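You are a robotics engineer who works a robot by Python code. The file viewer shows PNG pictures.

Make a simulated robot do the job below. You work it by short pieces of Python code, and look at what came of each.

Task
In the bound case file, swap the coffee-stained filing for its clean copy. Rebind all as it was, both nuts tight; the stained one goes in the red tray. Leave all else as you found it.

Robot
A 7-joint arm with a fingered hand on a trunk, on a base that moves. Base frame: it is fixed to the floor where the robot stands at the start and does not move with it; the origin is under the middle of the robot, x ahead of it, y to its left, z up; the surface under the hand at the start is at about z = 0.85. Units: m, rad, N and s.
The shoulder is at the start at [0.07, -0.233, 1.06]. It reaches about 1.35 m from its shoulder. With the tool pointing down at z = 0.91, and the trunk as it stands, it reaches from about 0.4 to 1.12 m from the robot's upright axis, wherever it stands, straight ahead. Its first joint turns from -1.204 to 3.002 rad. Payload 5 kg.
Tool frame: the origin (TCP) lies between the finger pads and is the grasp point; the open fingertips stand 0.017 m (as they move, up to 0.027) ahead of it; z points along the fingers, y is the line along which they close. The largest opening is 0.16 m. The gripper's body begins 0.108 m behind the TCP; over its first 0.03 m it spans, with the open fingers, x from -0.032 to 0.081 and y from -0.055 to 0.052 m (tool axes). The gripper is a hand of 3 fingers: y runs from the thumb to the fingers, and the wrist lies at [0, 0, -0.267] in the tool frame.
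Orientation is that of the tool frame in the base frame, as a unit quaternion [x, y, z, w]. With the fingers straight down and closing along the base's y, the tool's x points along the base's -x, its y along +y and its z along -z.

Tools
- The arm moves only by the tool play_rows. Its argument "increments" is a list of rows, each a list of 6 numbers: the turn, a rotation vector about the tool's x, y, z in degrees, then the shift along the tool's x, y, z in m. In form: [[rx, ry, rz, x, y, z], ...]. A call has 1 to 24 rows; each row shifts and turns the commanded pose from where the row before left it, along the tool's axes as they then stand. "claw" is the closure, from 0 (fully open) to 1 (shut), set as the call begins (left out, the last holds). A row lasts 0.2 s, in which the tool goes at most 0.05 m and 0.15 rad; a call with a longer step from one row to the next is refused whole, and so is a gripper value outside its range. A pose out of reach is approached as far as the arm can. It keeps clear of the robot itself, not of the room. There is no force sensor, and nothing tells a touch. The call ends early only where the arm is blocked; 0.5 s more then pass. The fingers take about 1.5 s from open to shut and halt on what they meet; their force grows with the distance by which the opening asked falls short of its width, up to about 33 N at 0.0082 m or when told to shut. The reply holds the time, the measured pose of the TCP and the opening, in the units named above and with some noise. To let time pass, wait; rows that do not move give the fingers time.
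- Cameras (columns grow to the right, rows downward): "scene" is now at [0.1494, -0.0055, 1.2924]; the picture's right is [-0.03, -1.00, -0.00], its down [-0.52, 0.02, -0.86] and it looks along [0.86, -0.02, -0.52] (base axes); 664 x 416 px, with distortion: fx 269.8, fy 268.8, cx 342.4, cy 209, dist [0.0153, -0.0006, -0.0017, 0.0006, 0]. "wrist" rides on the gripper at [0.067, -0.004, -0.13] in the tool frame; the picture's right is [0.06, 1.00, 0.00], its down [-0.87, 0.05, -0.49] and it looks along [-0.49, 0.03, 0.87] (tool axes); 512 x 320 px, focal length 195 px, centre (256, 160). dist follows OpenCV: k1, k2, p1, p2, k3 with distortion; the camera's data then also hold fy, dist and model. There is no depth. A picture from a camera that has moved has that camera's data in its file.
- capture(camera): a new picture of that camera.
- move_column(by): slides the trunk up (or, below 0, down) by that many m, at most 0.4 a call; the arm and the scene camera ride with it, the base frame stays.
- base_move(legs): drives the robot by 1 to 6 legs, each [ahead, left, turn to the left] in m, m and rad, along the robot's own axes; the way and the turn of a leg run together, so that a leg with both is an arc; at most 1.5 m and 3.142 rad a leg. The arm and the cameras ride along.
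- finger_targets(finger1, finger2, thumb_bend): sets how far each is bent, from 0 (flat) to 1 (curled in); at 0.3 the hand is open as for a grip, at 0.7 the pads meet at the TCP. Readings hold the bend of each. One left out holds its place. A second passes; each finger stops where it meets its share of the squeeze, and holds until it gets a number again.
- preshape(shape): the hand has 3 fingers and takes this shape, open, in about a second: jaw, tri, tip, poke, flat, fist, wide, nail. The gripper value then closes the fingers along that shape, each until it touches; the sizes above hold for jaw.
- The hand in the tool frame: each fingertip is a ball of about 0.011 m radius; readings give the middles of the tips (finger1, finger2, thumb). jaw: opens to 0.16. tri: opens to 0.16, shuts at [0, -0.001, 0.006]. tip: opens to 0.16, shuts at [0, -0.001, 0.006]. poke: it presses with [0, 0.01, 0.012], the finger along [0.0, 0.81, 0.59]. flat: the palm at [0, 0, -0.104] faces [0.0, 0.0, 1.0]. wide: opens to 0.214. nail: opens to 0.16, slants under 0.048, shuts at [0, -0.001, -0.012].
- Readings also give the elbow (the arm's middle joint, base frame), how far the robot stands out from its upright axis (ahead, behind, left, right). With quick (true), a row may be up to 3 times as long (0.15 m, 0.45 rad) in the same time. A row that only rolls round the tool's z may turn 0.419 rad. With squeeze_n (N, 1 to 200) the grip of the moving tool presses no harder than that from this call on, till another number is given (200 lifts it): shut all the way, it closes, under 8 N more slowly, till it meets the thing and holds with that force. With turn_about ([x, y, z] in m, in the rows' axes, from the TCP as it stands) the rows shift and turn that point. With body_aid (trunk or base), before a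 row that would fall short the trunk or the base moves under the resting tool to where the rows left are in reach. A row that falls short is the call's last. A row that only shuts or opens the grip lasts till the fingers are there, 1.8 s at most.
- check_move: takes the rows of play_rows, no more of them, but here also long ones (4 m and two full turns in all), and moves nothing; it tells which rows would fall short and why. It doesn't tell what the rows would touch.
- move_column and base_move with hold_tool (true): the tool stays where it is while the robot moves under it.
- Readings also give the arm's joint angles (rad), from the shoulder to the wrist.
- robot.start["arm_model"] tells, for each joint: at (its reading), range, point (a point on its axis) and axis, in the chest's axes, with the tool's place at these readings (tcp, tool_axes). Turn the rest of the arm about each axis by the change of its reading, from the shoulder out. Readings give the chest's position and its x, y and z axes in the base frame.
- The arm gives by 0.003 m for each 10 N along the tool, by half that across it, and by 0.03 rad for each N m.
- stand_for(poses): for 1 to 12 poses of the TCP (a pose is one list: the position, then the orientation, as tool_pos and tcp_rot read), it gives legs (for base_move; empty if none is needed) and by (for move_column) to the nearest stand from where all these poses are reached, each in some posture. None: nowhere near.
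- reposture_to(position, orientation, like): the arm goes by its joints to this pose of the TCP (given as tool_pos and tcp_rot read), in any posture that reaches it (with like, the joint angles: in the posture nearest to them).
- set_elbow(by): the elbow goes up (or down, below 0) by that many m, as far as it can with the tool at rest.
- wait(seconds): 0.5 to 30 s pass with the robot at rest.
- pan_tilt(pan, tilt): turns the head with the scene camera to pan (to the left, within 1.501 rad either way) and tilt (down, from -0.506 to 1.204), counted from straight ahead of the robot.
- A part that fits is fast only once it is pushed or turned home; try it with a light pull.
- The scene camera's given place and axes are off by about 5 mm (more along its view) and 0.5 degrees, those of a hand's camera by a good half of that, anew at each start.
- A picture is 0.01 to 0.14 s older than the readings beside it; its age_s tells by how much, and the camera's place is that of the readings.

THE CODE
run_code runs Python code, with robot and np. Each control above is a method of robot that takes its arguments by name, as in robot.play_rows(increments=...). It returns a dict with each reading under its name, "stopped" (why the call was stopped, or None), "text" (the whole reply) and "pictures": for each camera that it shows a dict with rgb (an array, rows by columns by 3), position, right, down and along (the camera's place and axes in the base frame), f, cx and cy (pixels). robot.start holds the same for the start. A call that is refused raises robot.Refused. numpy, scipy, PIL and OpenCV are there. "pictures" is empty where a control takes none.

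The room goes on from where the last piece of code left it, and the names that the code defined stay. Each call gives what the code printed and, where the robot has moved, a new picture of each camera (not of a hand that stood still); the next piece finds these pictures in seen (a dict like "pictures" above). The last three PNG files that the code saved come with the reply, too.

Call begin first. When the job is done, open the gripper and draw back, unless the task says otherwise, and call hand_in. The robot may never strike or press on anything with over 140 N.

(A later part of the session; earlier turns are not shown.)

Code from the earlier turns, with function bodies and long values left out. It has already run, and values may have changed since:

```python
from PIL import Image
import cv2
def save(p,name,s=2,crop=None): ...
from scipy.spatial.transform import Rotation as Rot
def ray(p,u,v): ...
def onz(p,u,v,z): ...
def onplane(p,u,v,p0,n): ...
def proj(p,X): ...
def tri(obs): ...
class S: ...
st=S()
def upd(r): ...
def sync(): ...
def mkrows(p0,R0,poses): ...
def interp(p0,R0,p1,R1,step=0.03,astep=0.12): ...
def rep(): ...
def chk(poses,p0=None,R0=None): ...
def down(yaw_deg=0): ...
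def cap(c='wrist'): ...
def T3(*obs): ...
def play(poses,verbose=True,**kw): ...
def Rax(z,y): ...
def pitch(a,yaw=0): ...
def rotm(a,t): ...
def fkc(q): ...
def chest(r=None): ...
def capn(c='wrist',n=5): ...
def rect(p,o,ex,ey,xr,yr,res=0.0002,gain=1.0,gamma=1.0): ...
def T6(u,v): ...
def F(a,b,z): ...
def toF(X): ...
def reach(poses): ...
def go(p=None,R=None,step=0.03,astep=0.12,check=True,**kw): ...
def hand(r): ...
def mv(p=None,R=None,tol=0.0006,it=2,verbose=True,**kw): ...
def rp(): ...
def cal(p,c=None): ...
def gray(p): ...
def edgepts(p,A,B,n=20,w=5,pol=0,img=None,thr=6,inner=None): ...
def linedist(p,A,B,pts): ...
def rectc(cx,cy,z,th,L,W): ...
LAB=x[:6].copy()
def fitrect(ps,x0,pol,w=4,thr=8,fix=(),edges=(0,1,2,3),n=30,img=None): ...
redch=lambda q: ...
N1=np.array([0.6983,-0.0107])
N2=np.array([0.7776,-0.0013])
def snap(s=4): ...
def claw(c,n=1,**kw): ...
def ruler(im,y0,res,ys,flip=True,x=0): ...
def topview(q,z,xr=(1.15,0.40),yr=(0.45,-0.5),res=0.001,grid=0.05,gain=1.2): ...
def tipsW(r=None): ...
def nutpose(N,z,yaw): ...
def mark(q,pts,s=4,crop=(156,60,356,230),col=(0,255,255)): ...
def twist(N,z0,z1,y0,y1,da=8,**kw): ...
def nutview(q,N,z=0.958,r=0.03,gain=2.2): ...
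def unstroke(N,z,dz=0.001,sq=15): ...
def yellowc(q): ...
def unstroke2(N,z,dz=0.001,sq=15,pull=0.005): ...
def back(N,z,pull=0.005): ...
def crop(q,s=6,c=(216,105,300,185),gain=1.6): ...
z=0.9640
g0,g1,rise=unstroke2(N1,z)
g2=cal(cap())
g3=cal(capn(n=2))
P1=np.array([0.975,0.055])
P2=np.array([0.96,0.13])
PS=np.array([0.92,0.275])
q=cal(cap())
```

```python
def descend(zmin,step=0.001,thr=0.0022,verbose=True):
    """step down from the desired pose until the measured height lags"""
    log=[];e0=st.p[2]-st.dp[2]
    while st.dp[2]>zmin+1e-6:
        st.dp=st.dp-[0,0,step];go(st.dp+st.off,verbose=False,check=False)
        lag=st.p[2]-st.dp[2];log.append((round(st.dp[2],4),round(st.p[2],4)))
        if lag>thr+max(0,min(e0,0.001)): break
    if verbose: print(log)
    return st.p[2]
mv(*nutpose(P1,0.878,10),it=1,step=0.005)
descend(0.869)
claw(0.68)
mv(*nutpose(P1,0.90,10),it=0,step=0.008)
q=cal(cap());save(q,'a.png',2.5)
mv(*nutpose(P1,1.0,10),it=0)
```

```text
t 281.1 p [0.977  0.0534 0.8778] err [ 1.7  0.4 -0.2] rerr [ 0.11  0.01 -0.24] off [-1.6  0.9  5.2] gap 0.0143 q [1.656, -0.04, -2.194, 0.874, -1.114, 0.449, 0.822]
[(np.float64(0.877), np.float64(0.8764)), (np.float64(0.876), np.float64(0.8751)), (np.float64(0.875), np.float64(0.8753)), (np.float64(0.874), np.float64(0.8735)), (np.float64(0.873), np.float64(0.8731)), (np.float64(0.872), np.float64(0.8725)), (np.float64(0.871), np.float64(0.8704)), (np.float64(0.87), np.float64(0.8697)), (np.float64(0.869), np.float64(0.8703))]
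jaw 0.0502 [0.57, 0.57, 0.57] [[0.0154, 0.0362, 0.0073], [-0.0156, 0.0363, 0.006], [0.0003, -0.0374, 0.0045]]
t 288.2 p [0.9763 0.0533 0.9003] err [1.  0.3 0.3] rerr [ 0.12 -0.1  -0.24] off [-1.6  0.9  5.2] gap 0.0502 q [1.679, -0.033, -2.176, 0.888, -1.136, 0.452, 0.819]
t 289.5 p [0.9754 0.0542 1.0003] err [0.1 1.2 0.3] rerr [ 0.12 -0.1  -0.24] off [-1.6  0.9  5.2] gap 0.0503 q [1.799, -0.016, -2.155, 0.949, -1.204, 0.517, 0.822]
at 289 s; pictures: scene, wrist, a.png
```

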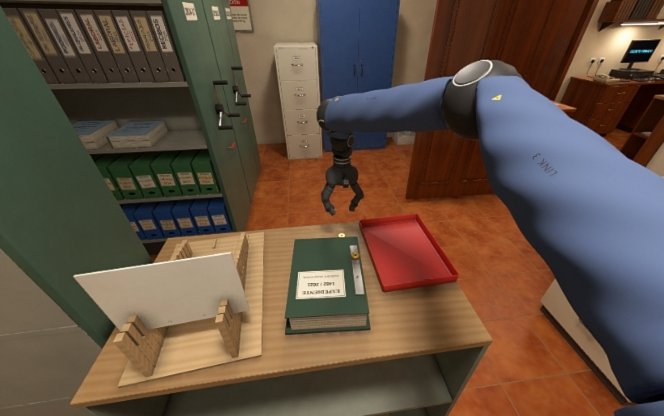

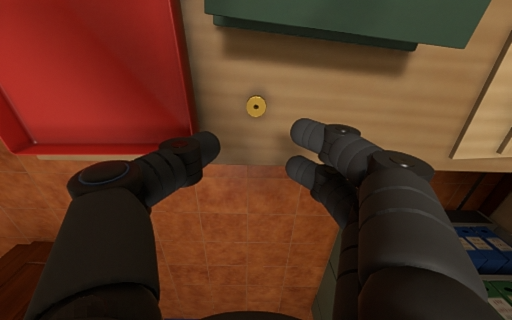

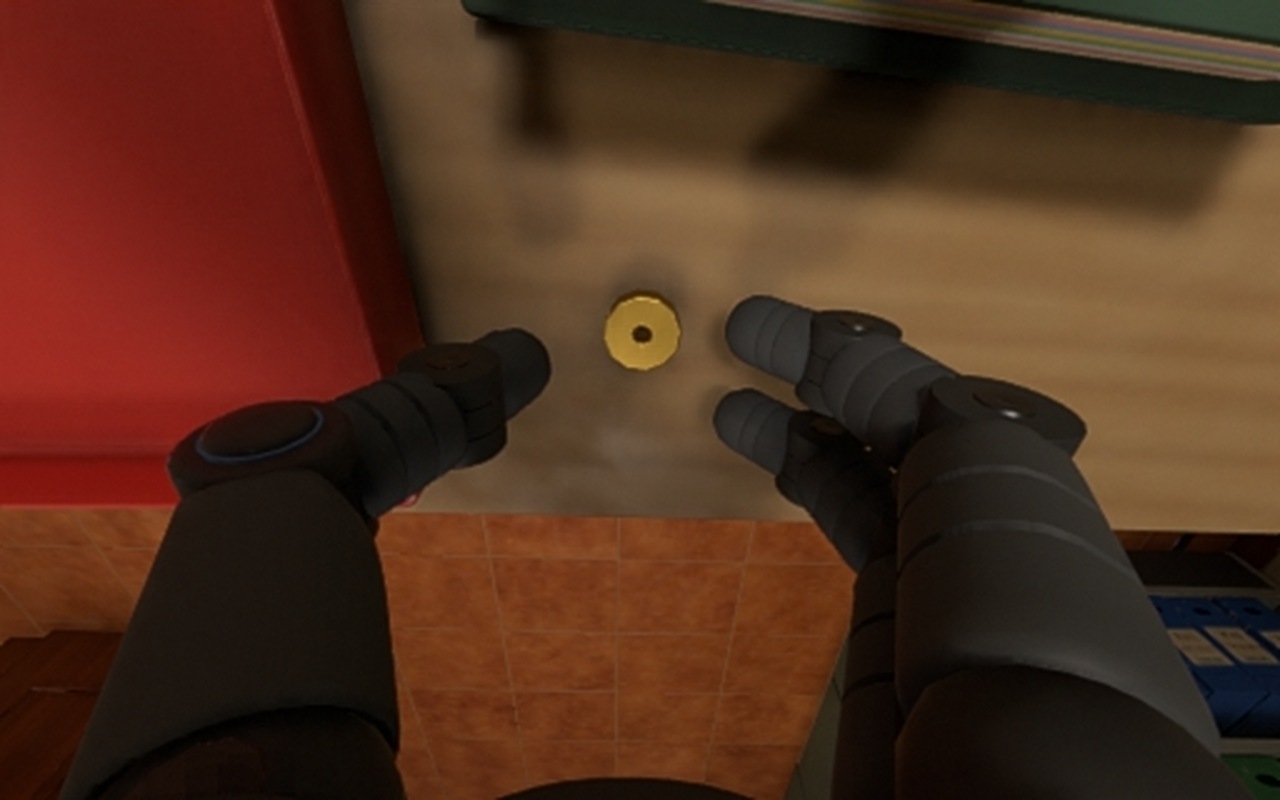

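```python
mv(*nutpose(N2,1.0,10),it=0);mv(*nutpose(N2,1.0,-70),it=1)
mv(*nutpose(N2,0.9605,-70),step=0.01,it=1)
a=cal(cap())
o=unstroke(N2,0.9605,sq=20)
g0,g1,rise=unstroke2(N2,0.9615)
Image.fromarray(np.vstack([np.hstack([crop(a),crop(o[1])]),np.hstack([crop(g0),crop(g1)])])).save('a.png')
```

```text
t 291.5 p [ 0.7794 -0.003   0.9992] err [ 1.5  0.3 -0.8] rerr [ 0.01 -0.11 -0.24] off [-1.6  0.9  5.2] gap 0.0503 q [1.871, 0.3, -2.018, 1.688, -1.185, 0.237, 1.197]
t 295.3 p [ 0.776  -0.0013  1.0002] err [0.3 0.7 0.2] rerr [-0.19  0.13  0.11] off [-2.1  0.8  6.4] gap 0.0503 q [1.843, 0.305, -1.97, 1.681, -1.234, 0.218, 2.58]
t 297.1 p [0.7744 0.0003 0.9603] err [-1.3  2.3 -0.2] rerr [-0.35  0.1   0.11] off [-2.7  2.   6.2] gap 0.0503 q [1.803, 0.298, -1.995, 1.672, -1.203, 0.182, 2.581]
jaw 0.016 [0.66, 0.66, 0.66] [[0.0147, 0.0184, 0.0077], [-0.0146, 0.0183, 0.006], [-0.0001, -0.0202, 0.0049]]
t 308.4 p [ 0.7762 -0.0015  0.9623] err [ 0.5 -0.9  0.8] rerr [ 0.35  0.1  -0.04] off [-1.3 -0.2  6.4] gap 0.0151 q [2.005, 0.183, -2.325, 1.714, -0.85, 0.333, -2.873]
jaw 0.0519 [0.57, 0.57, 0.57] [[0.0139, 0.0362, 0.0059], [-0.0145, 0.0363, 0.0056], [-0.0004, -0.0381, 0.0051]]
t 313.4 p [ 0.7761 -0.002   0.9605] err [ 0.4 -0.  -1. ] rerr [ 0.28 -0.2  -0.53] off [-1.3 -0.2  6.4] gap 0.0519 q [1.707, 0.339, -1.841, 1.66, -1.332, 0.101, 2.546]
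t 324.9 p [ 0.7749 -0.0011  0.9626] err [-0.8 -0.5  0.1] rerr [0.03 0.16 0.05] off [-1.8 -0.1  7.5] gap 0.015 q [1.993, 0.19, -2.3, 1.71, -0.883, 0.325, -2.883]
  pull: rise mm 6.8 tips dz -1.5 gap 0.0125
at 326 s; pictures: scene, wrist, a.png
```

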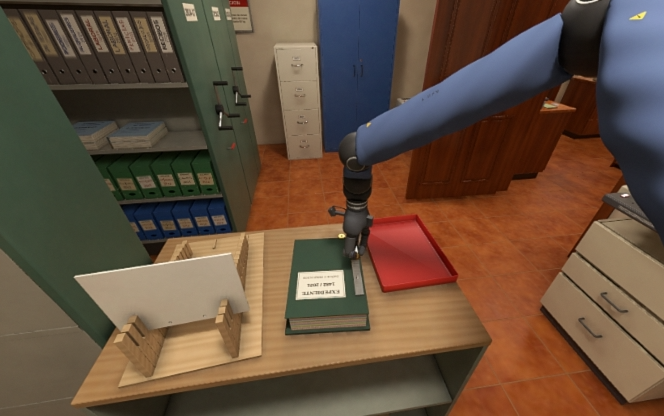

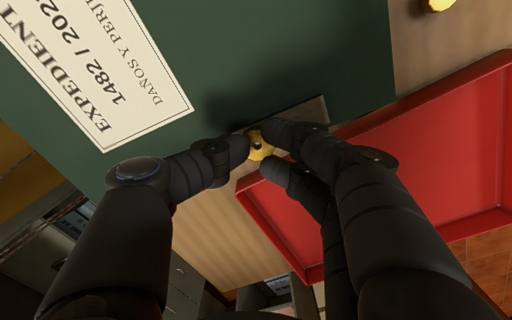

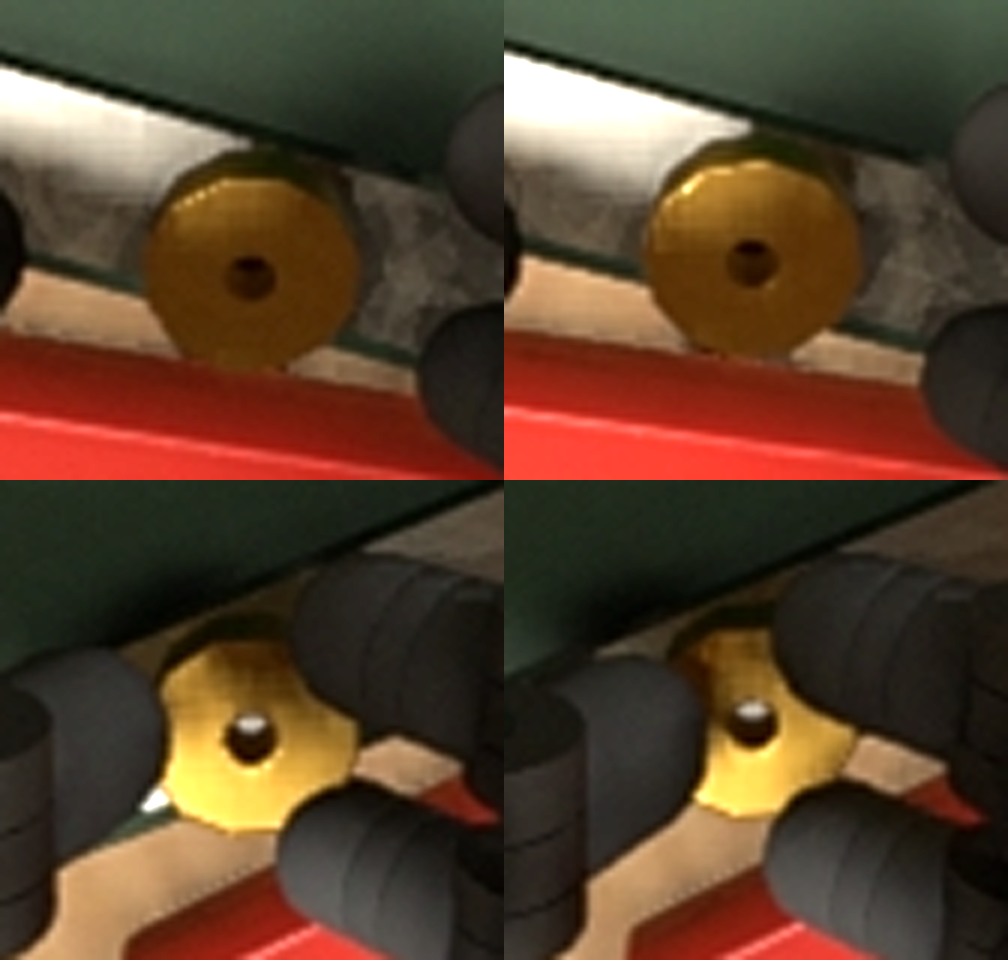

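```python
def back(N,z):
    upd(robot.play_rows(increments=[[0]*6],claw=0.68))
    mv(*nutpose(N,z,250),it=0,verbose=False)
    twist(N,z,z,250,-70,da=20)
back(N2,0.963)
o=unstroke(N2,0.962,sq=15)
g0,g1,rise=unstroke2(N2,0.963,pull=0.004)
Image.fromarray(np.hstack([crop(g0),crop(g1)])).save('a.png')
```

```text
t 331.6 p [ 0.7759 -0.0036  0.9617] err [ 0.2 -1.6 -1.3] rerr [ 0.09 -0.07 -0.21] off [-1.8 -0.1  7.5] gap 0.0506 q [1.682, 0.342, -1.815, 1.653, -1.354, 0.084, 2.532]
jaw 0.0157 [0.66, 0.66, 0.66] [[0.0154, 0.0181, 0.0055], [-0.0154, 0.0186, 0.0066], [-0.0005, -0.02, 0.0053]]
t 343.1 p [0.7756 0.     0.9619] err [-0.1  0.6 -1.1] rerr [ 0.06  0.32 -0.11] off [-1.8 -0.1  7.5] gap 0.0153 q [1.998, 0.187, -2.309, 1.71, -0.871, 0.332, -2.878]
jaw 0.0503 [0.57, 0.57, 0.57] [[0.0145, 0.0358, 0.0056], [-0.0154, 0.0364, 0.0075], [0.0, -0.0377, 0.0048]]
t 348.1 p [ 0.777  -0.002   0.9611] err [ 1.3 -0.  -1.9] rerr [ 0.32  0.06 -0.21] off [-1.8 -0.1  7.5] gap 0.0503 q [1.681, 0.34, -1.82, 1.649, -1.347, 0.084, 2.531]
t 359.8 p [ 0.7751 -0.0005  0.9638] err [-0.6  0.1 -0.2] rerr [ 0.07 -0.09  0.05] off [-2.6 -0.3  9.6] gap 0.0156 q [1.997, 0.182, -2.316, 1.71, -0.867, 0.325, -2.878]
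  pull: rise mm 2.5 tips dz 0.3 gap 0.0146
at 361 s; pictures: scene, wrist, a.png
```

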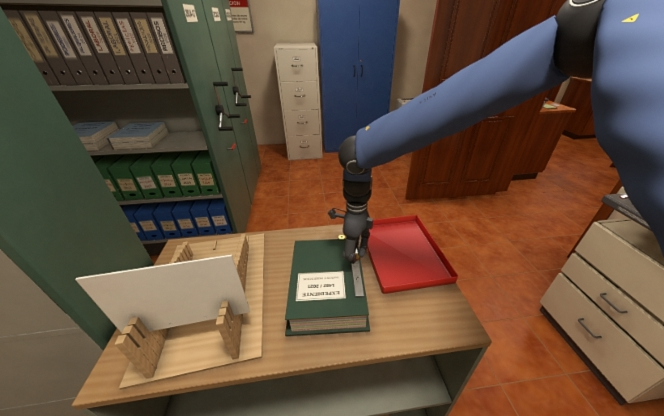

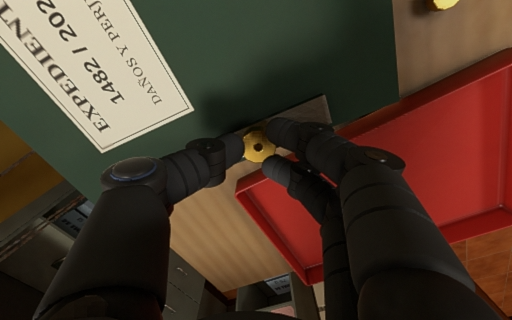

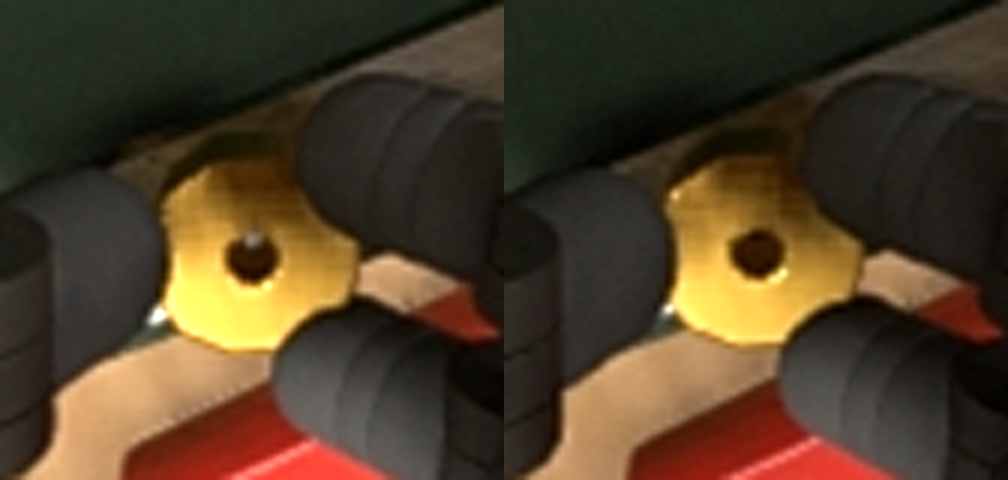

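```python
go(st.cp+[0,0,0.003],step=0.0015,verbose=False);g2=cal(cap());rp()
Image.fromarray(np.hstack([crop(g1),crop(g2)])).save('a.png')
```

```text
t 361.9 p [ 0.7762 -0.0015  0.9719] err [ 0.5 -0.9  7.9] rerr [ 0.07 -0.09 -0.04] off [-2.6 -0.3  9.6] gap 0.0117 q [2.005, 0.183, -2.311, 1.714, -0.873, 0.328, -2.875]
at 362 s; pictures: scene, wrist, a.png
```

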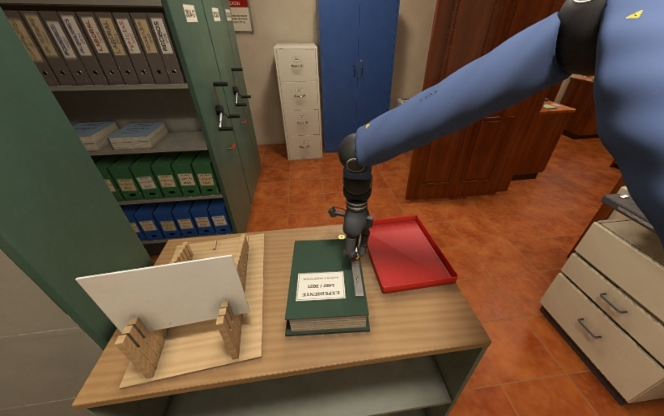

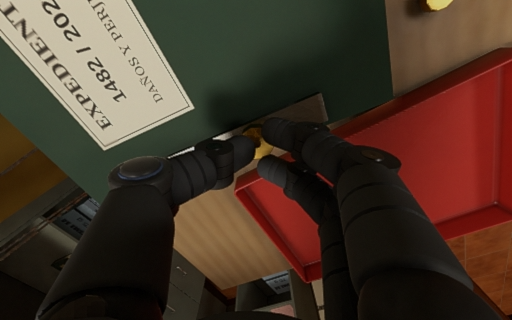

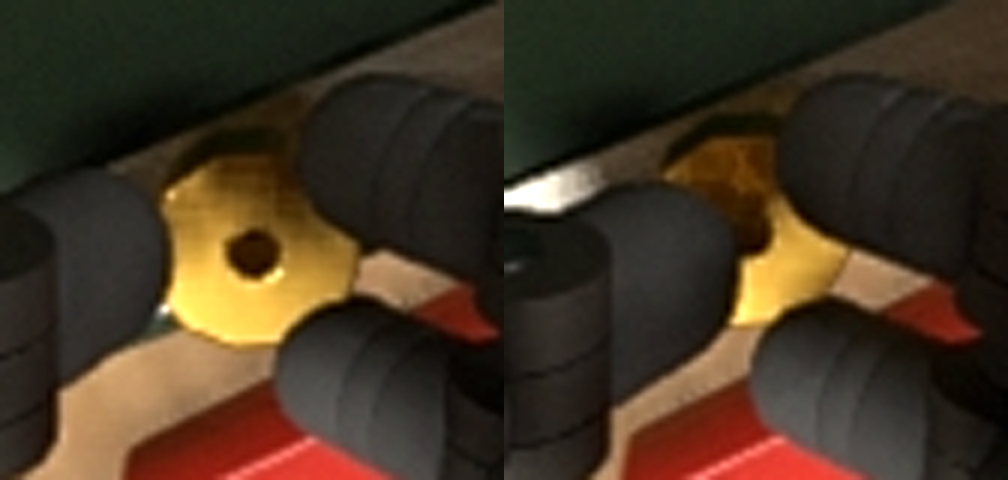

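```python
back(N2,0.964)
a=cal(cap())
g0,g1,rise=unstroke2(N2,0.9625,pull=0.004)
Image.fromarray(np.hstack([crop(a),crop(g0),crop(g1)])).save('a.png')
```

```text
t 367.1 p [ 0.775  -0.0014  0.965 ] err [-0.7  0.6  1. ] rerr [-0.16 -0.03 -0.05] off [-2.6 -0.3  9.6] gap 0.0513 q [1.702, 0.333, -1.84, 1.655, -1.34, 0.096, 2.539]
t 379.0 p [ 0.7757 -0.0007  0.9638] err [-0.  -0.1  0.3] rerr [ 0.07 -0.09  0.21] off [-2.9  0.6 10.6] gap 0.0162 q [1.99, 0.185, -2.306, 1.71, -0.876, 0.319, -2.882]
  pull: rise mm 3.0 tips dz 0.0 gap 0.0162
at 380 s; pictures: scene, wrist, a.png
```

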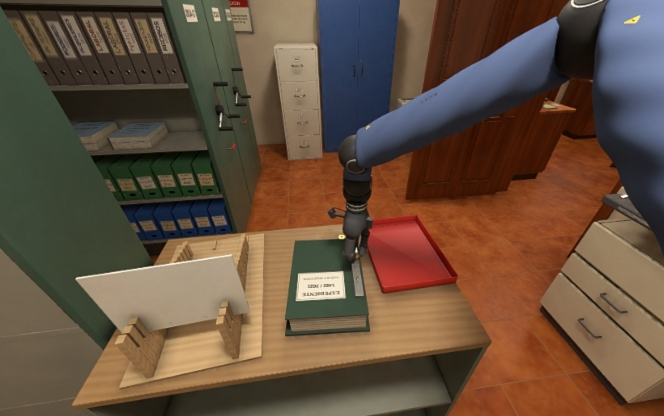

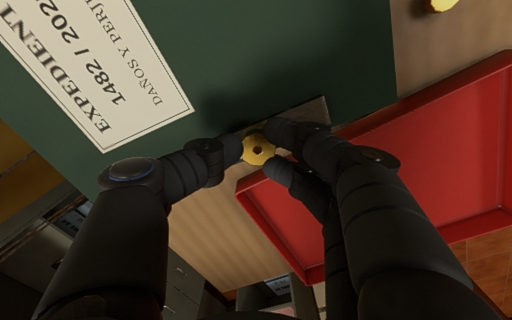

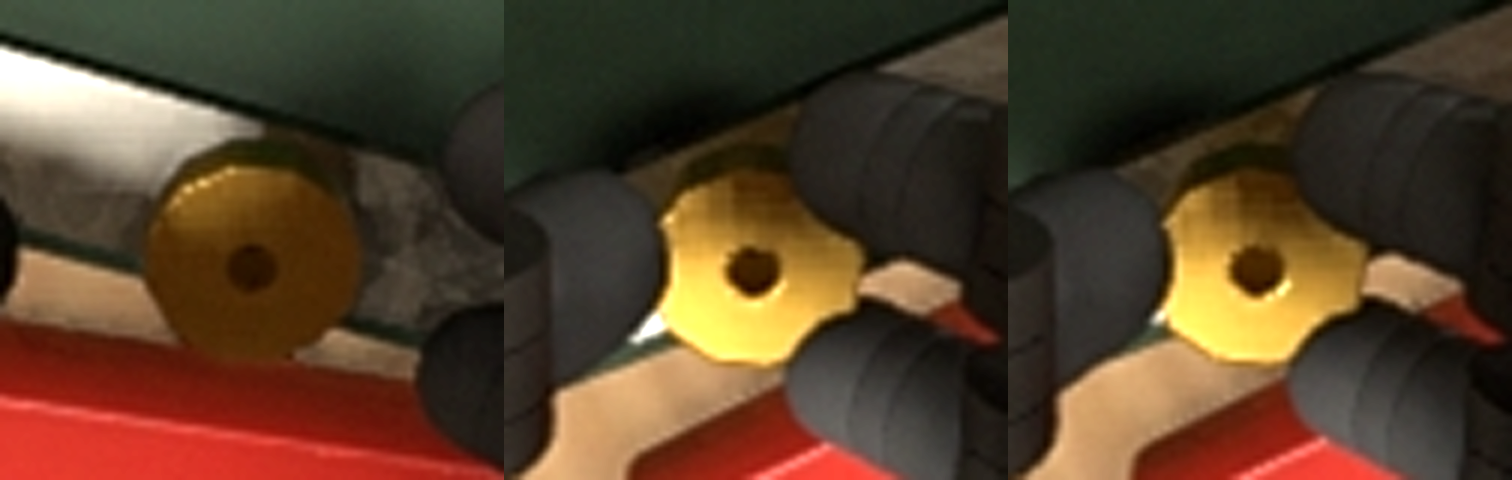

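```python
go(st.cp+[0,0,0.003],step=0.0015,verbose=False);g2=cal(cap());rp()
if st.r['finger_gap']>0.0145:
    go(st.cp+[0,0,0.02],step=0.003,verbose=False);rp()
g3=cal(cap())
Image.fromarray(np.hstack([crop(g1),crop(g2),crop(g3)])).save('a.png')
```

```text
t 380.9 p [ 0.7754 -0.0001  0.9693] err [-0.3  0.5  5.8] rerr [ 0.16 -0.03  0.05] off [-2.9  0.6 10.6] gap 0.0162 q [1.998, 0.188, -2.302, 1.714, -0.88, 0.325, -2.878]
t 382.7 p [ 0.7751 -0.0001  0.9911] err [-0.6  0.5 27.6] rerr [ 0.16 -0.03  0.05] off [-2.9  0.6 10.6] gap 0.0162 q [2.023, 0.195, -2.292, 1.721, -0.892, 0.346, -2.878]
at 383 s; pictures: scene, wrist, a.png
```

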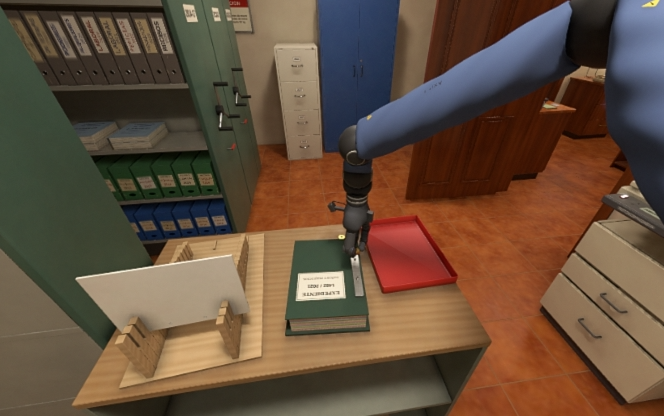

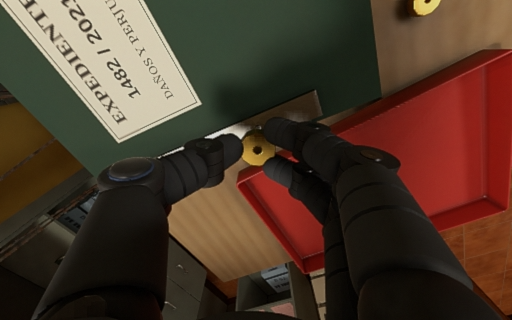

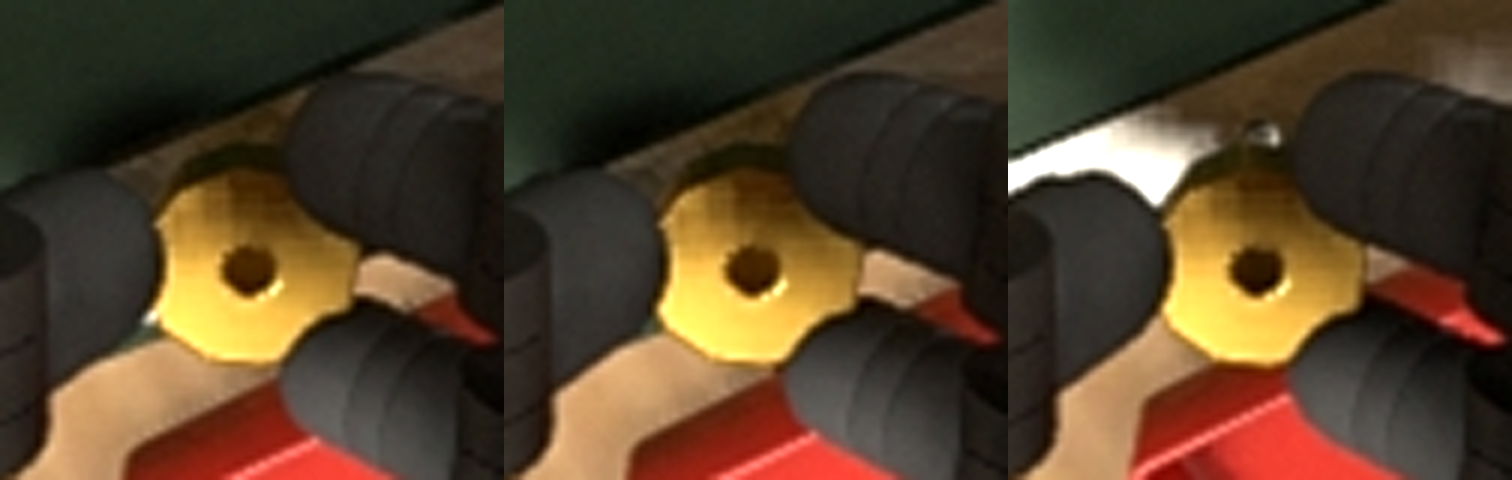

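```python
mv(*nutpose(N2,1.02,250),it=0)
twist(N2,1.02,1.02,250,130,da=15);twist(N2,1.02,1.02,130,10,da=15)
mv(*nutpose(P2,1.0,10),it=0);mv(*nutpose(P2,0.885,10),it=1);mv(*nutpose(P2,0.876,10),it=1,step=0.005)
descend(0.870)
claw(0.68)
mv(*nutpose(P2,0.90,10),it=0,step=0.008)
nq=cal(cap());save(nq,'a.png',2)
mv(*nutpose(P2,1.0,10),it=0)
pv=[]
for p,yaw in [(F(0.03,0,0.985),7),(F(-0.03,0,0.985),7),(F(0,0.02,0.985),97),(F(0,0.0,0.985),187)]:
    mv(p,down(yaw),it=0);upd(robot.wait(seconds=0.5));pv.append(cal(capn(n=3)))
Image.fromarray(np.vstack([np.hstack([nutview(q,N,z=0.943,r=0.02,gain=1.3) for q in pv]) for N in(N1,N2)])).save('b.png')
```

```text
t 383.5 p [ 0.7755 -0.0005  1.0221] err [-0.2  0.1  2.1] rerr [ 0.16 -0.03  0.05] off [-2.9  0.6 10.6] gap 0.0162 q [2.059, 0.202, -2.276, 1.728, -0.913, 0.379, -2.88]
t 385.5 p [ 0.7785 -0.0004  1.0197] err [-0.6 -0.4 -0.3] rerr [-0.16  0.2   0.1 ] off [-2.9  0.6 10.6] gap 0.0162 q [1.888, 0.293, -2.007, 1.684, -1.203, 0.26, -0.897]
t 387.6 p [ 0.7772 -0.003   1.0206] err [-0.7  0.3  0.6] rerr [ 0.12 -0.1  -0.02] off [-2.9  0.6 10.6] gap 0.0162 q [1.869, 0.312, -1.97, 1.689, -1.234, 0.239, 1.185]
t 389.7 p [0.9593 0.1293 1.0024] err [-1.   1.3  2.4] rerr [0.11 0.01 0.44] off [-2.9  0.6 10.6] gap 0.0162 q [1.761, -0.112, -2.096, 0.867, -1.258, 0.489, 0.827]
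t 392.3 p [0.9609 0.129  0.8838] err [ 0.6  1.  -1.2] rerr [ 0.12 -0.1   0.1 ] off [-3.2  1.1  9.4] gap 0.0163 q [1.618, -0.136, -2.121, 0.787, -1.182, 0.41, 0.822]
t 393.8 p [0.9613 0.127  0.8757] err [ 1.  -1.  -0.3] rerr [-0.37  0.31 -0.02] off [-2.7 -1.   9.5] gap 0.0163 q [1.606, -0.148, -2.135, 0.756, -1.189, 0.424, 0.803]
[(np.float64(0.875), np.float64(0.8735)), (np.float64(0.874), np.float64(0.8735)), (np.float64(0.873), np.float64(0.873)), (np.float64(0.872), np.float64(0.8709)), (np.float64(0.871), np.float64(0.8707)), (np.float64(0.87), np.float64(0.8698))]
jaw 0.0511 [0.57, 0.57, 0.57] [[0.0151, 0.0364, 0.0063], [-0.0155, 0.0359, 0.0065], [0.0002, -0.0378, 0.0055]]
t 400.1 p [0.9596 0.1265 0.8998] err [-0.7 -1.5 -0.2] rerr [-0.26  0.32 -0.02] off [-2.7 -1.   9.5] gap 0.051 q [1.632, -0.136, -2.114, 0.784, -1.211, 0.421, 0.806]
t 401.4 p [0.9589 0.1274 1.0009] err [-1.4 -0.6  0.9] rerr [-0.13  0.22 -0.02] off [-2.7 -1.   9.5] gap 0.051 q [1.74, -0.112, -2.054, 0.84, -1.302, 0.454, 0.798]
t 403.5 p [ 0.7674 -0.0032  0.9828] err [-0.4 -0.8 -2.2] rerr [-0.14  0.34  0.22] off [-2.7 -1.   9.5] gap 0.0511 q [1.822, 0.316, -1.965, 1.702, -1.234, 0.194, 1.246]
t 405.6 p [ 0.7073 -0.0109  0.9836] err [-0.9 -1.3 -1.4] rerr [-0.14  0.34  0.22] off [-2.7 -1.   9.5] gap 0.0511 q [1.826, 0.36, -1.948, 1.859, -1.237, 0.148, 1.356]
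t 409.9 p [0.7346 0.0118 0.9849] err [-1.  -2.1 -0.1] rerr [-0.16 -0.01 -0.03] off [-2.7 -1.   9.5] gap 0.0511 q [1.936, 0.258, -2.117, 1.794, -1.065, 0.243, -0.192]
t 413.7 p [ 0.7361 -0.0057  0.985 ] err [-1.9  0.3  0. ] rerr [-0.02  0.34  0.22] off [-2.7 -1.   9.5] gap 0.0511 q [1.997, 0.25, -2.217, 1.81, -0.967, 0.283, -1.758]
at 414 s; pictures: scene, wrist, a.png, b.png
```

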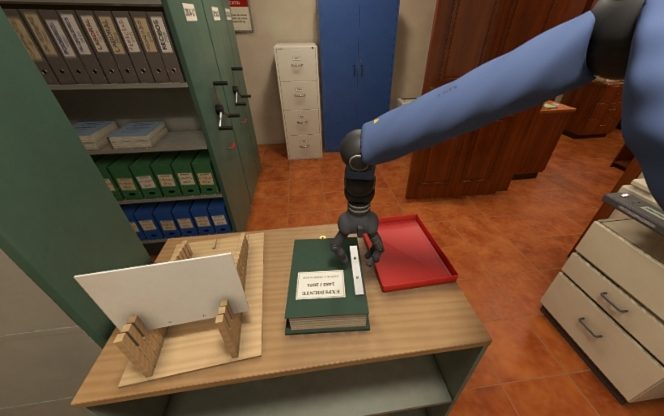

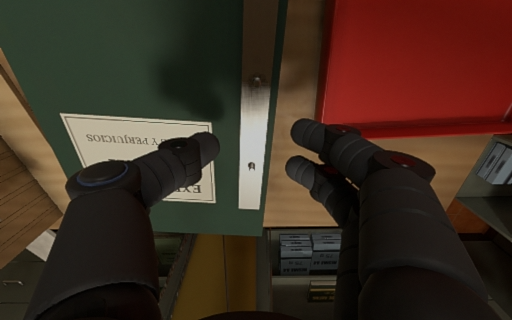

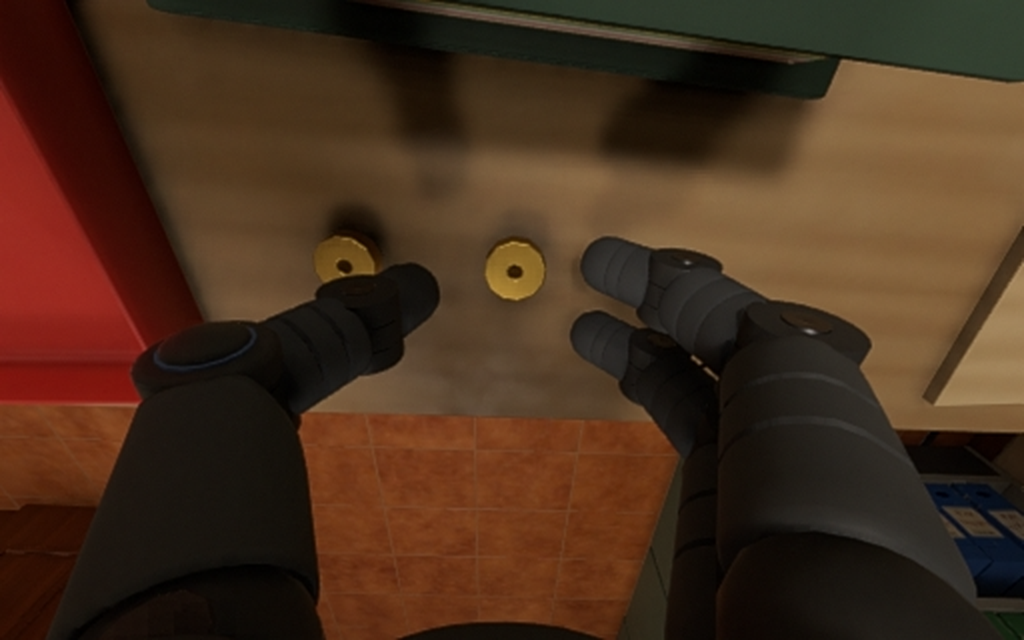

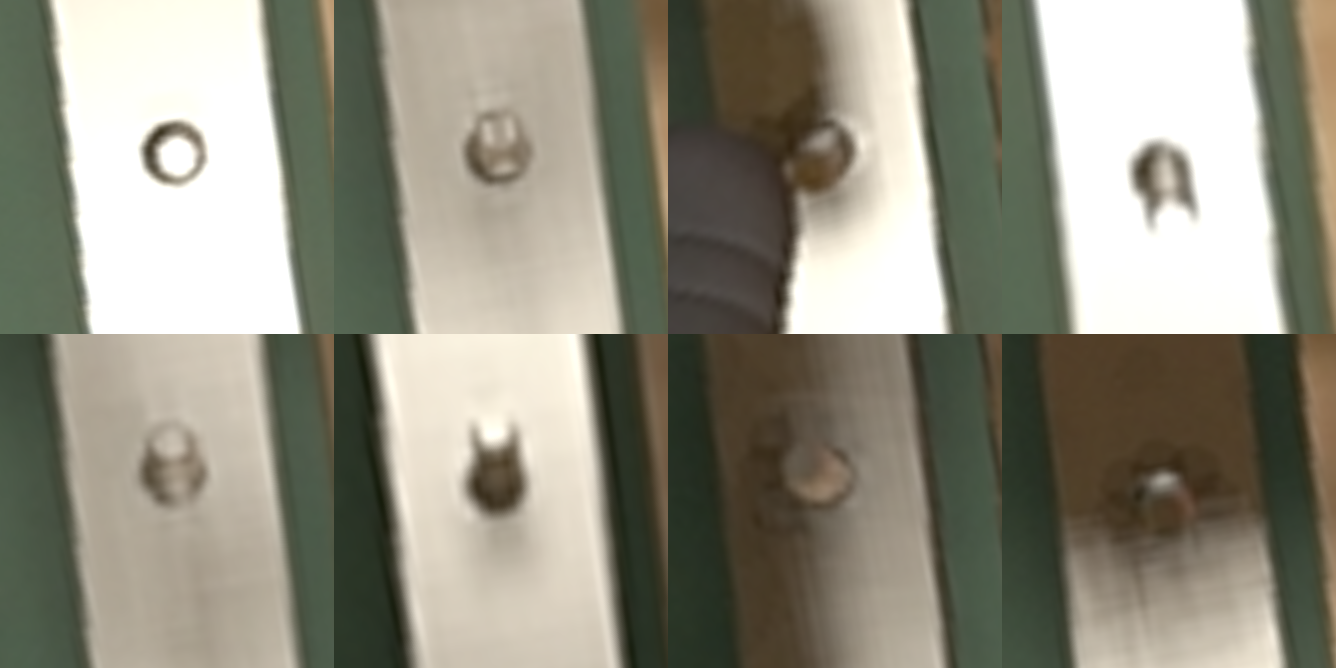

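```python
mv(F(0,0,1.05),down(187),it=0);mv(None,down(97),it=0);mv(None,down(7),it=0)
print(robot.stand_for(poses=[list(p)+list(R.as_quat()) for p,R in [([0.92,0.275,0.872],down(10)),([0.57,-0.24,0.87],down(10)),([0.92,-0.18,0.87],down(13))]])['text'])
def resync():
    upd(robot.wait(seconds=0.5));sync();st.off=np.zeros(3);st.Roff=Rot.identity();st.dp,st.dR=st.p.copy(),st.R
r=upd(robot.base_move(legs=[[0.0,0.07,0.0]],hold_tool=True));print(r['text']);resync()
for P in([0.92,0.275],[0.57,-0.24],[0.55,-0.26],[0.92,-0.18]): print(P,reach([(np.r_[P,1.0],down(10)),(np.r_[P,0.865],down(10))])[1].split('\n')[0])
mv(F(0,0.03,1.02),down(7),it=0);upd(robot.wait(seconds=0.5))
q=cal(capn(n=2));fitrect([q],LAB,1,thr=15,fix=(2,4,5),w=8);print(LAB)
```

```text
t 415.2 p [ 0.7376 -0.0058  1.0485] err [-0.4  0.2 -1.5] rerr [-0.13  0.22  0.11] off [-2.7 -1.   9.5] gap 0.0511 q [2.072, 0.271, -2.175, 1.824, -1.014, 0.356, -1.758]
t 418.3 p [ 0.7369 -0.0064  1.0484] err [-1.1 -0.4 -1.6] rerr [-0.1   0.24 -0.03] off [-2.7 -1.   9.5] gap 0.0511 q [1.95, 0.332, -1.993, 1.803, -1.21, 0.281, -0.246]
t 421.6 p [ 0.7369 -0.0063  1.0495] err [-1.1 -0.3 -0.5] rerr [ 0.11  0.12 -0.35] off [-2.7 -1.   9.5] gap 0.0511 q [1.927, 0.34, -1.96, 1.801, -1.239, 0.265, 1.323]
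legs: [[0.15, 0.075, 0.0]]
by: 0.0
t: 423.5
tool_pos: [0.7358, -0.0075, 1.0496]
tcp_rot: [-0.06, 0.998, -0.001, -0.002]
finger_gap: 0.0511
shape: jaw
bend: [0.57, 0.57, 0.57]
fingertips: [[0.0151, 0.0364, 0.0063], [-0.0155, 0.0359, 0.0065], [0.0002, -0.0378, 0.0055]]
joint angles: [1.946, 0.452, -1.991, 1.855, -1.239, 0.253, 1.253]
elbow: [0.5607, -0.3804, 1.536]
trunk travel left (down, up): [-0.75, 0.19]
robot x, y, heading: [0.002, 0.0671, 0.004]
stands out: [0.79, 0.28, 0.28, 0.54]
chest position: [0.0064, 0.0667, 1.3598]
chest axes: [[1.0, -0.0001, -0.0049], [0.0001, 1.0, 0.0019], [0.0049, -0.0019, 1.0]]
head pan, tilt: [0.052, 0.6]
[0.92, 0.275] every row is in reach
[0.57, -0.24] every row is in reach
[0.55, -0.26] every row is in reach
[0.92, -0.18] every row is in reach
t 424.8 p [0.7344 0.0233 1.0191] err [-0.  -0.5 -0.9] rerr [-0.11 -0.12 -0.12] off [0. 0. 0.] gap 0.0511 q [1.899, 0.401, -1.986, 1.836, -1.223, 0.213, 1.292]
fit [0.6754 0.0976 0.936  0.1177 0.1009 0.1407] deg 6.74 med 0.1 122
[0.675  0.0982 0.936  0.1191 0.1009 0.1407]
at 425 s; pictures: scene, wrist
```

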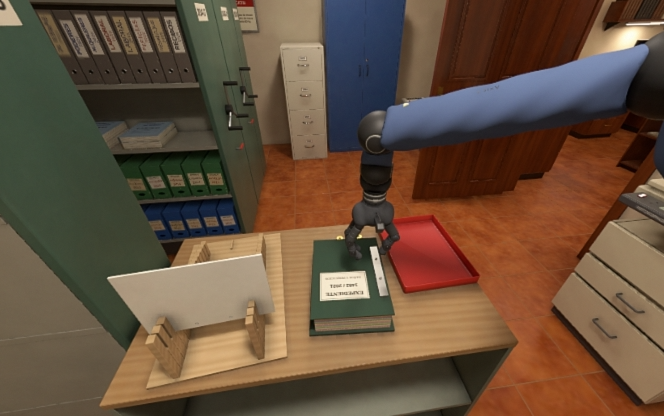

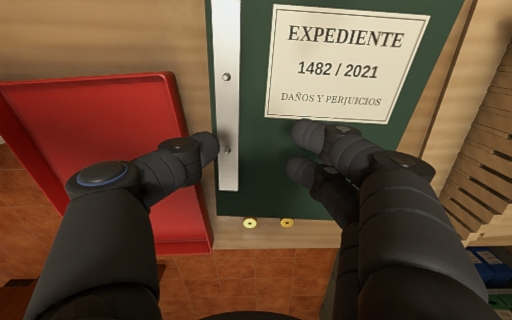

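```python
FY=np.degrees(0.1188)
mv(F(0,0.0005,0.975),down(FY),it=1);mv(F(0,0.0005,0.9510),down(FY),it=2,step=0.008)
a=cal(cap())
claw(1.0,squeeze_n=12);b=cal(cap());rp()
mv(st.dp+[0,0,0.005],it=0,step=0.002);hand(st.r);c=cal(cap())
Image.fromarray(np.hstack([crop(q,s=3,c=(176,20,336,250),gain=1.3) for q in(a,b,c)])).save('a.png')
```

```text
t 426.9 p [ 0.7377 -0.0046  0.9749] err [-0.2  0.9 -0.1] rerr [ 0.    0.   -0.04] off [-0.3  1.5 -0.9] gap 0.0511 q [1.852, 0.433, -2.028, 1.833, -1.183, 0.154, 1.251]
t 428.7 p [ 0.7369 -0.0055  0.9516] err [-1.   0.   0.6] rerr [ 0.13 -0.22 -0.04] off [-2.1 -0.5 -0.3] gap 0.0517 q [1.82, 0.436, -2.035, 1.827, -1.169, 0.122, 1.246]
jaw 0.0198 [0.66, 0.66, 0.65] [[0.0139, 0.0187, 0.0059], [-0.0154, 0.019, 0.0059], [-0.0002, -0.0214, 0.0042]]
t 430.8 p [ 0.7368 -0.0054  0.9515] err [-1.1  0.1  0.5] rerr [ 0.01 -0.11 -0.04] off [-2.1 -0.5 -0.3] gap 0.0198 q [1.82, 0.435, -2.035, 1.827, -1.169, 0.124, 1.246]
t 431.9 p [ 0.7359 -0.0058  0.956 ] err [-2.  -0.3  0. ] rerr [ 0.01 -0.11 -0.04] off [-2.1 -0.5 -0.3] gap 0.015 q [1.826, 0.436, -2.032, 1.829, -1.175, 0.127, 1.248]
jaw 0.015 [0.68, 0.68, 0.66] [[0.0155, 0.0143, 0.0046], [-0.0148, 0.0143, 0.0052], [-0.0001, -0.0175, 0.003]]
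at 432 s; pictures: scene, wrist, a.png
```

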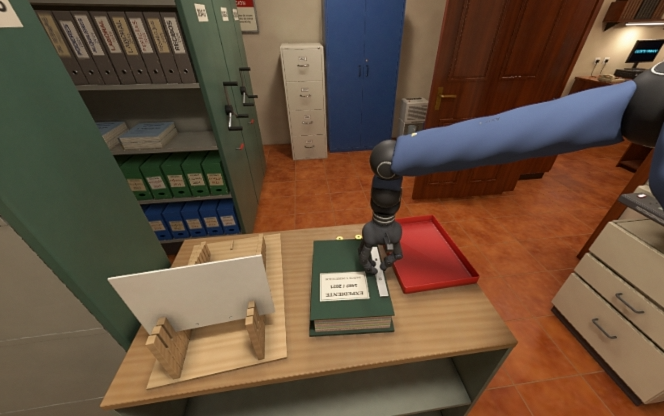

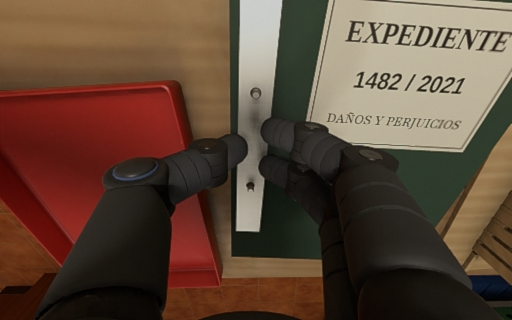

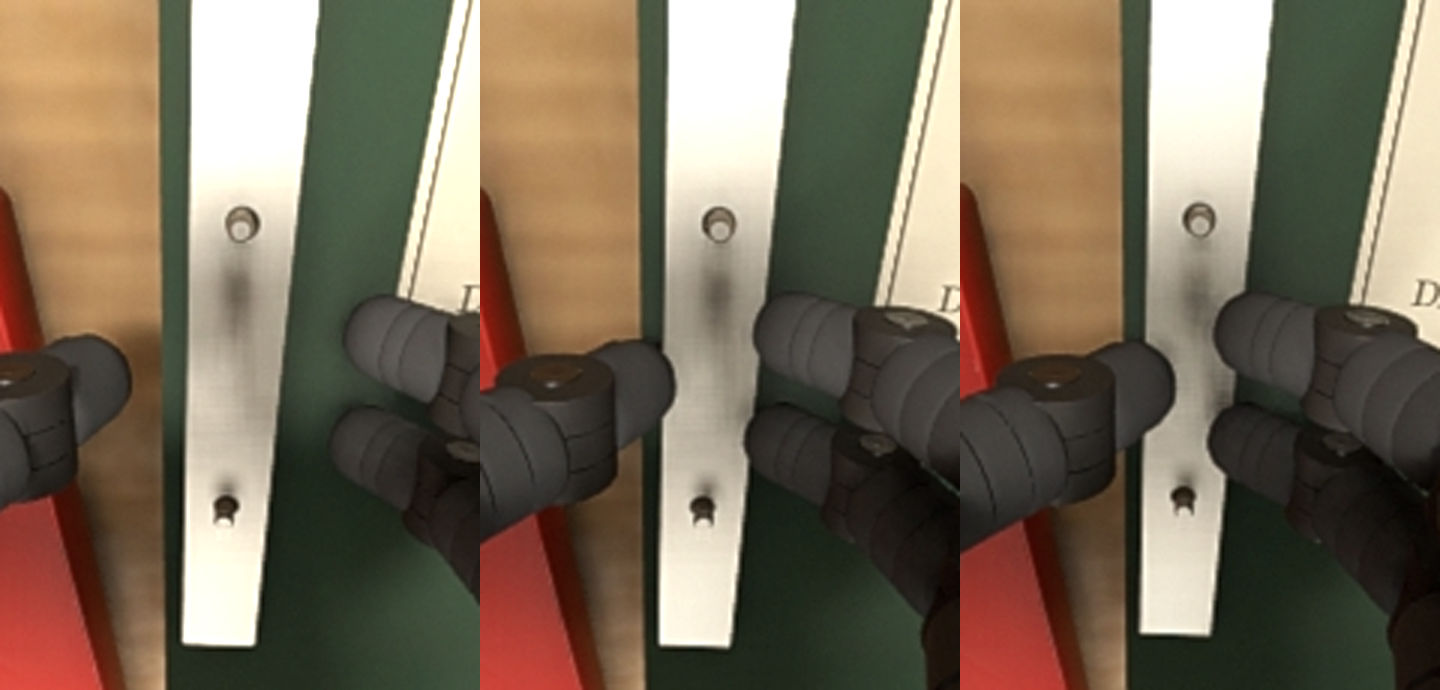

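```python
claw(0.68)
mv(F(0,0.0005,0.9490),down(FY),it=1,step=0.004)
a=cal(cap());print(tipsW())
claw(1.0,squeeze_n=20);upd(robot.wait(seconds=1));hand(st.r);b=cal(cap());rp();print(tipsW())
for k in range(3):
    mv(st.dp+[0,0,0.002],it=0,step=0.002);hand(st.r)
c=cal(cap())
Image.fromarray(np.hstack([crop(q,s=3,c=(176,20,336,250),gain=1.3) for q in(a,b,c)])).save('a.png')
```

```text
jaw 0.053 [0.57, 0.57, 0.57] [[0.015, 0.0366, 0.0056], [-0.0151, 0.0374, 0.0057], [-0.0009, -0.0386, 0.0048]]
t 434.1 p [ 0.738  -0.0049  0.9499] err [0.1 0.6 0.9] rerr [ 0.58 -0.08  0.07] off [-2.  -1.4 -1.4] gap 0.0517 q [1.822, 0.436, -2.044, 1.827, -1.155, 0.124, 1.244]
[[ 0.7195  0.0296  0.9439]
 [ 0.7484  0.0326  0.9443]
 [ 0.7435 -0.0431  0.9447]]
jaw 0.0271 [0.62, 0.66, 0.64] [[0.0147, 0.027, 0.0046], [-0.0152, 0.0184, 0.0061], [-0.0007, -0.0229, 0.0043]]
jaw 0.0245 [0.63, 0.66, 0.64] [[0.0147, 0.0257, 0.0056], [-0.0152, 0.0184, 0.0061], [-0.0007, -0.0229, 0.0043]]
t 438.0 p [ 0.736  -0.0056  0.9504] err [-1.9 -0.1  1.4] rerr [ 0.01 -0.11  0.19] off [-2.  -1.4 -1.4] gap 0.0245 q [1.824, 0.429, -2.046, 1.826, -1.162, 0.124, 1.244]
[[ 0.7183  0.0181  0.9448]
 [ 0.7489  0.0145  0.9443]
 [ 0.7395 -0.0282  0.9461]]
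t 438.7 p [ 0.7363 -0.0053  0.9506] err [-1.6  0.2 -0.4] rerr [-0.11 -0.01  0.19] off [-2.  -1.4 -1.4] gap 0.0239 q [1.824, 0.429, -2.046, 1.826, -1.164, 0.126, 1.246]
jaw 0.0239 [0.63, 0.66, 0.64] [[0.0147, 0.0257, 0.0056], [-0.0152, 0.0184, 0.0061], [-0.0007, -0.0229, 0.0043]]
t 439.3 p [ 0.7377 -0.0067  0.952 ] err [-0.2 -1.2 -1. ] rerr [-0.11 -0.01  0.19] off [-2.  -1.4 -1.4] gap 0.0227 q [1.826, 0.429, -2.046, 1.826, -1.166, 0.127, 1.246]
jaw 0.0227 [0.63, 0.66, 0.65] [[0.0141, 0.0254, 0.0052], [-0.0148, 0.0188, 0.0071], [-0.0007, -0.0214, 0.0042]]
t 440.0 p [ 0.7376 -0.0063  0.9537] err [-0.3 -0.8 -1.3] rerr [-0.11 -0.01  0.19] off [-2.  -1.4 -1.4] gap 0.0212 q [1.827, 0.429, -2.044, 1.827, -1.169, 0.131, 1.246]
jaw 0.0212 [0.63, 0.67, 0.65] [[0.0141, 0.0254, 0.0052], [-0.0149, 0.0164, 0.006], [0.0003, -0.0183, 0.0027]]
at 440 s; pictures: scene, wrist, a.png
```

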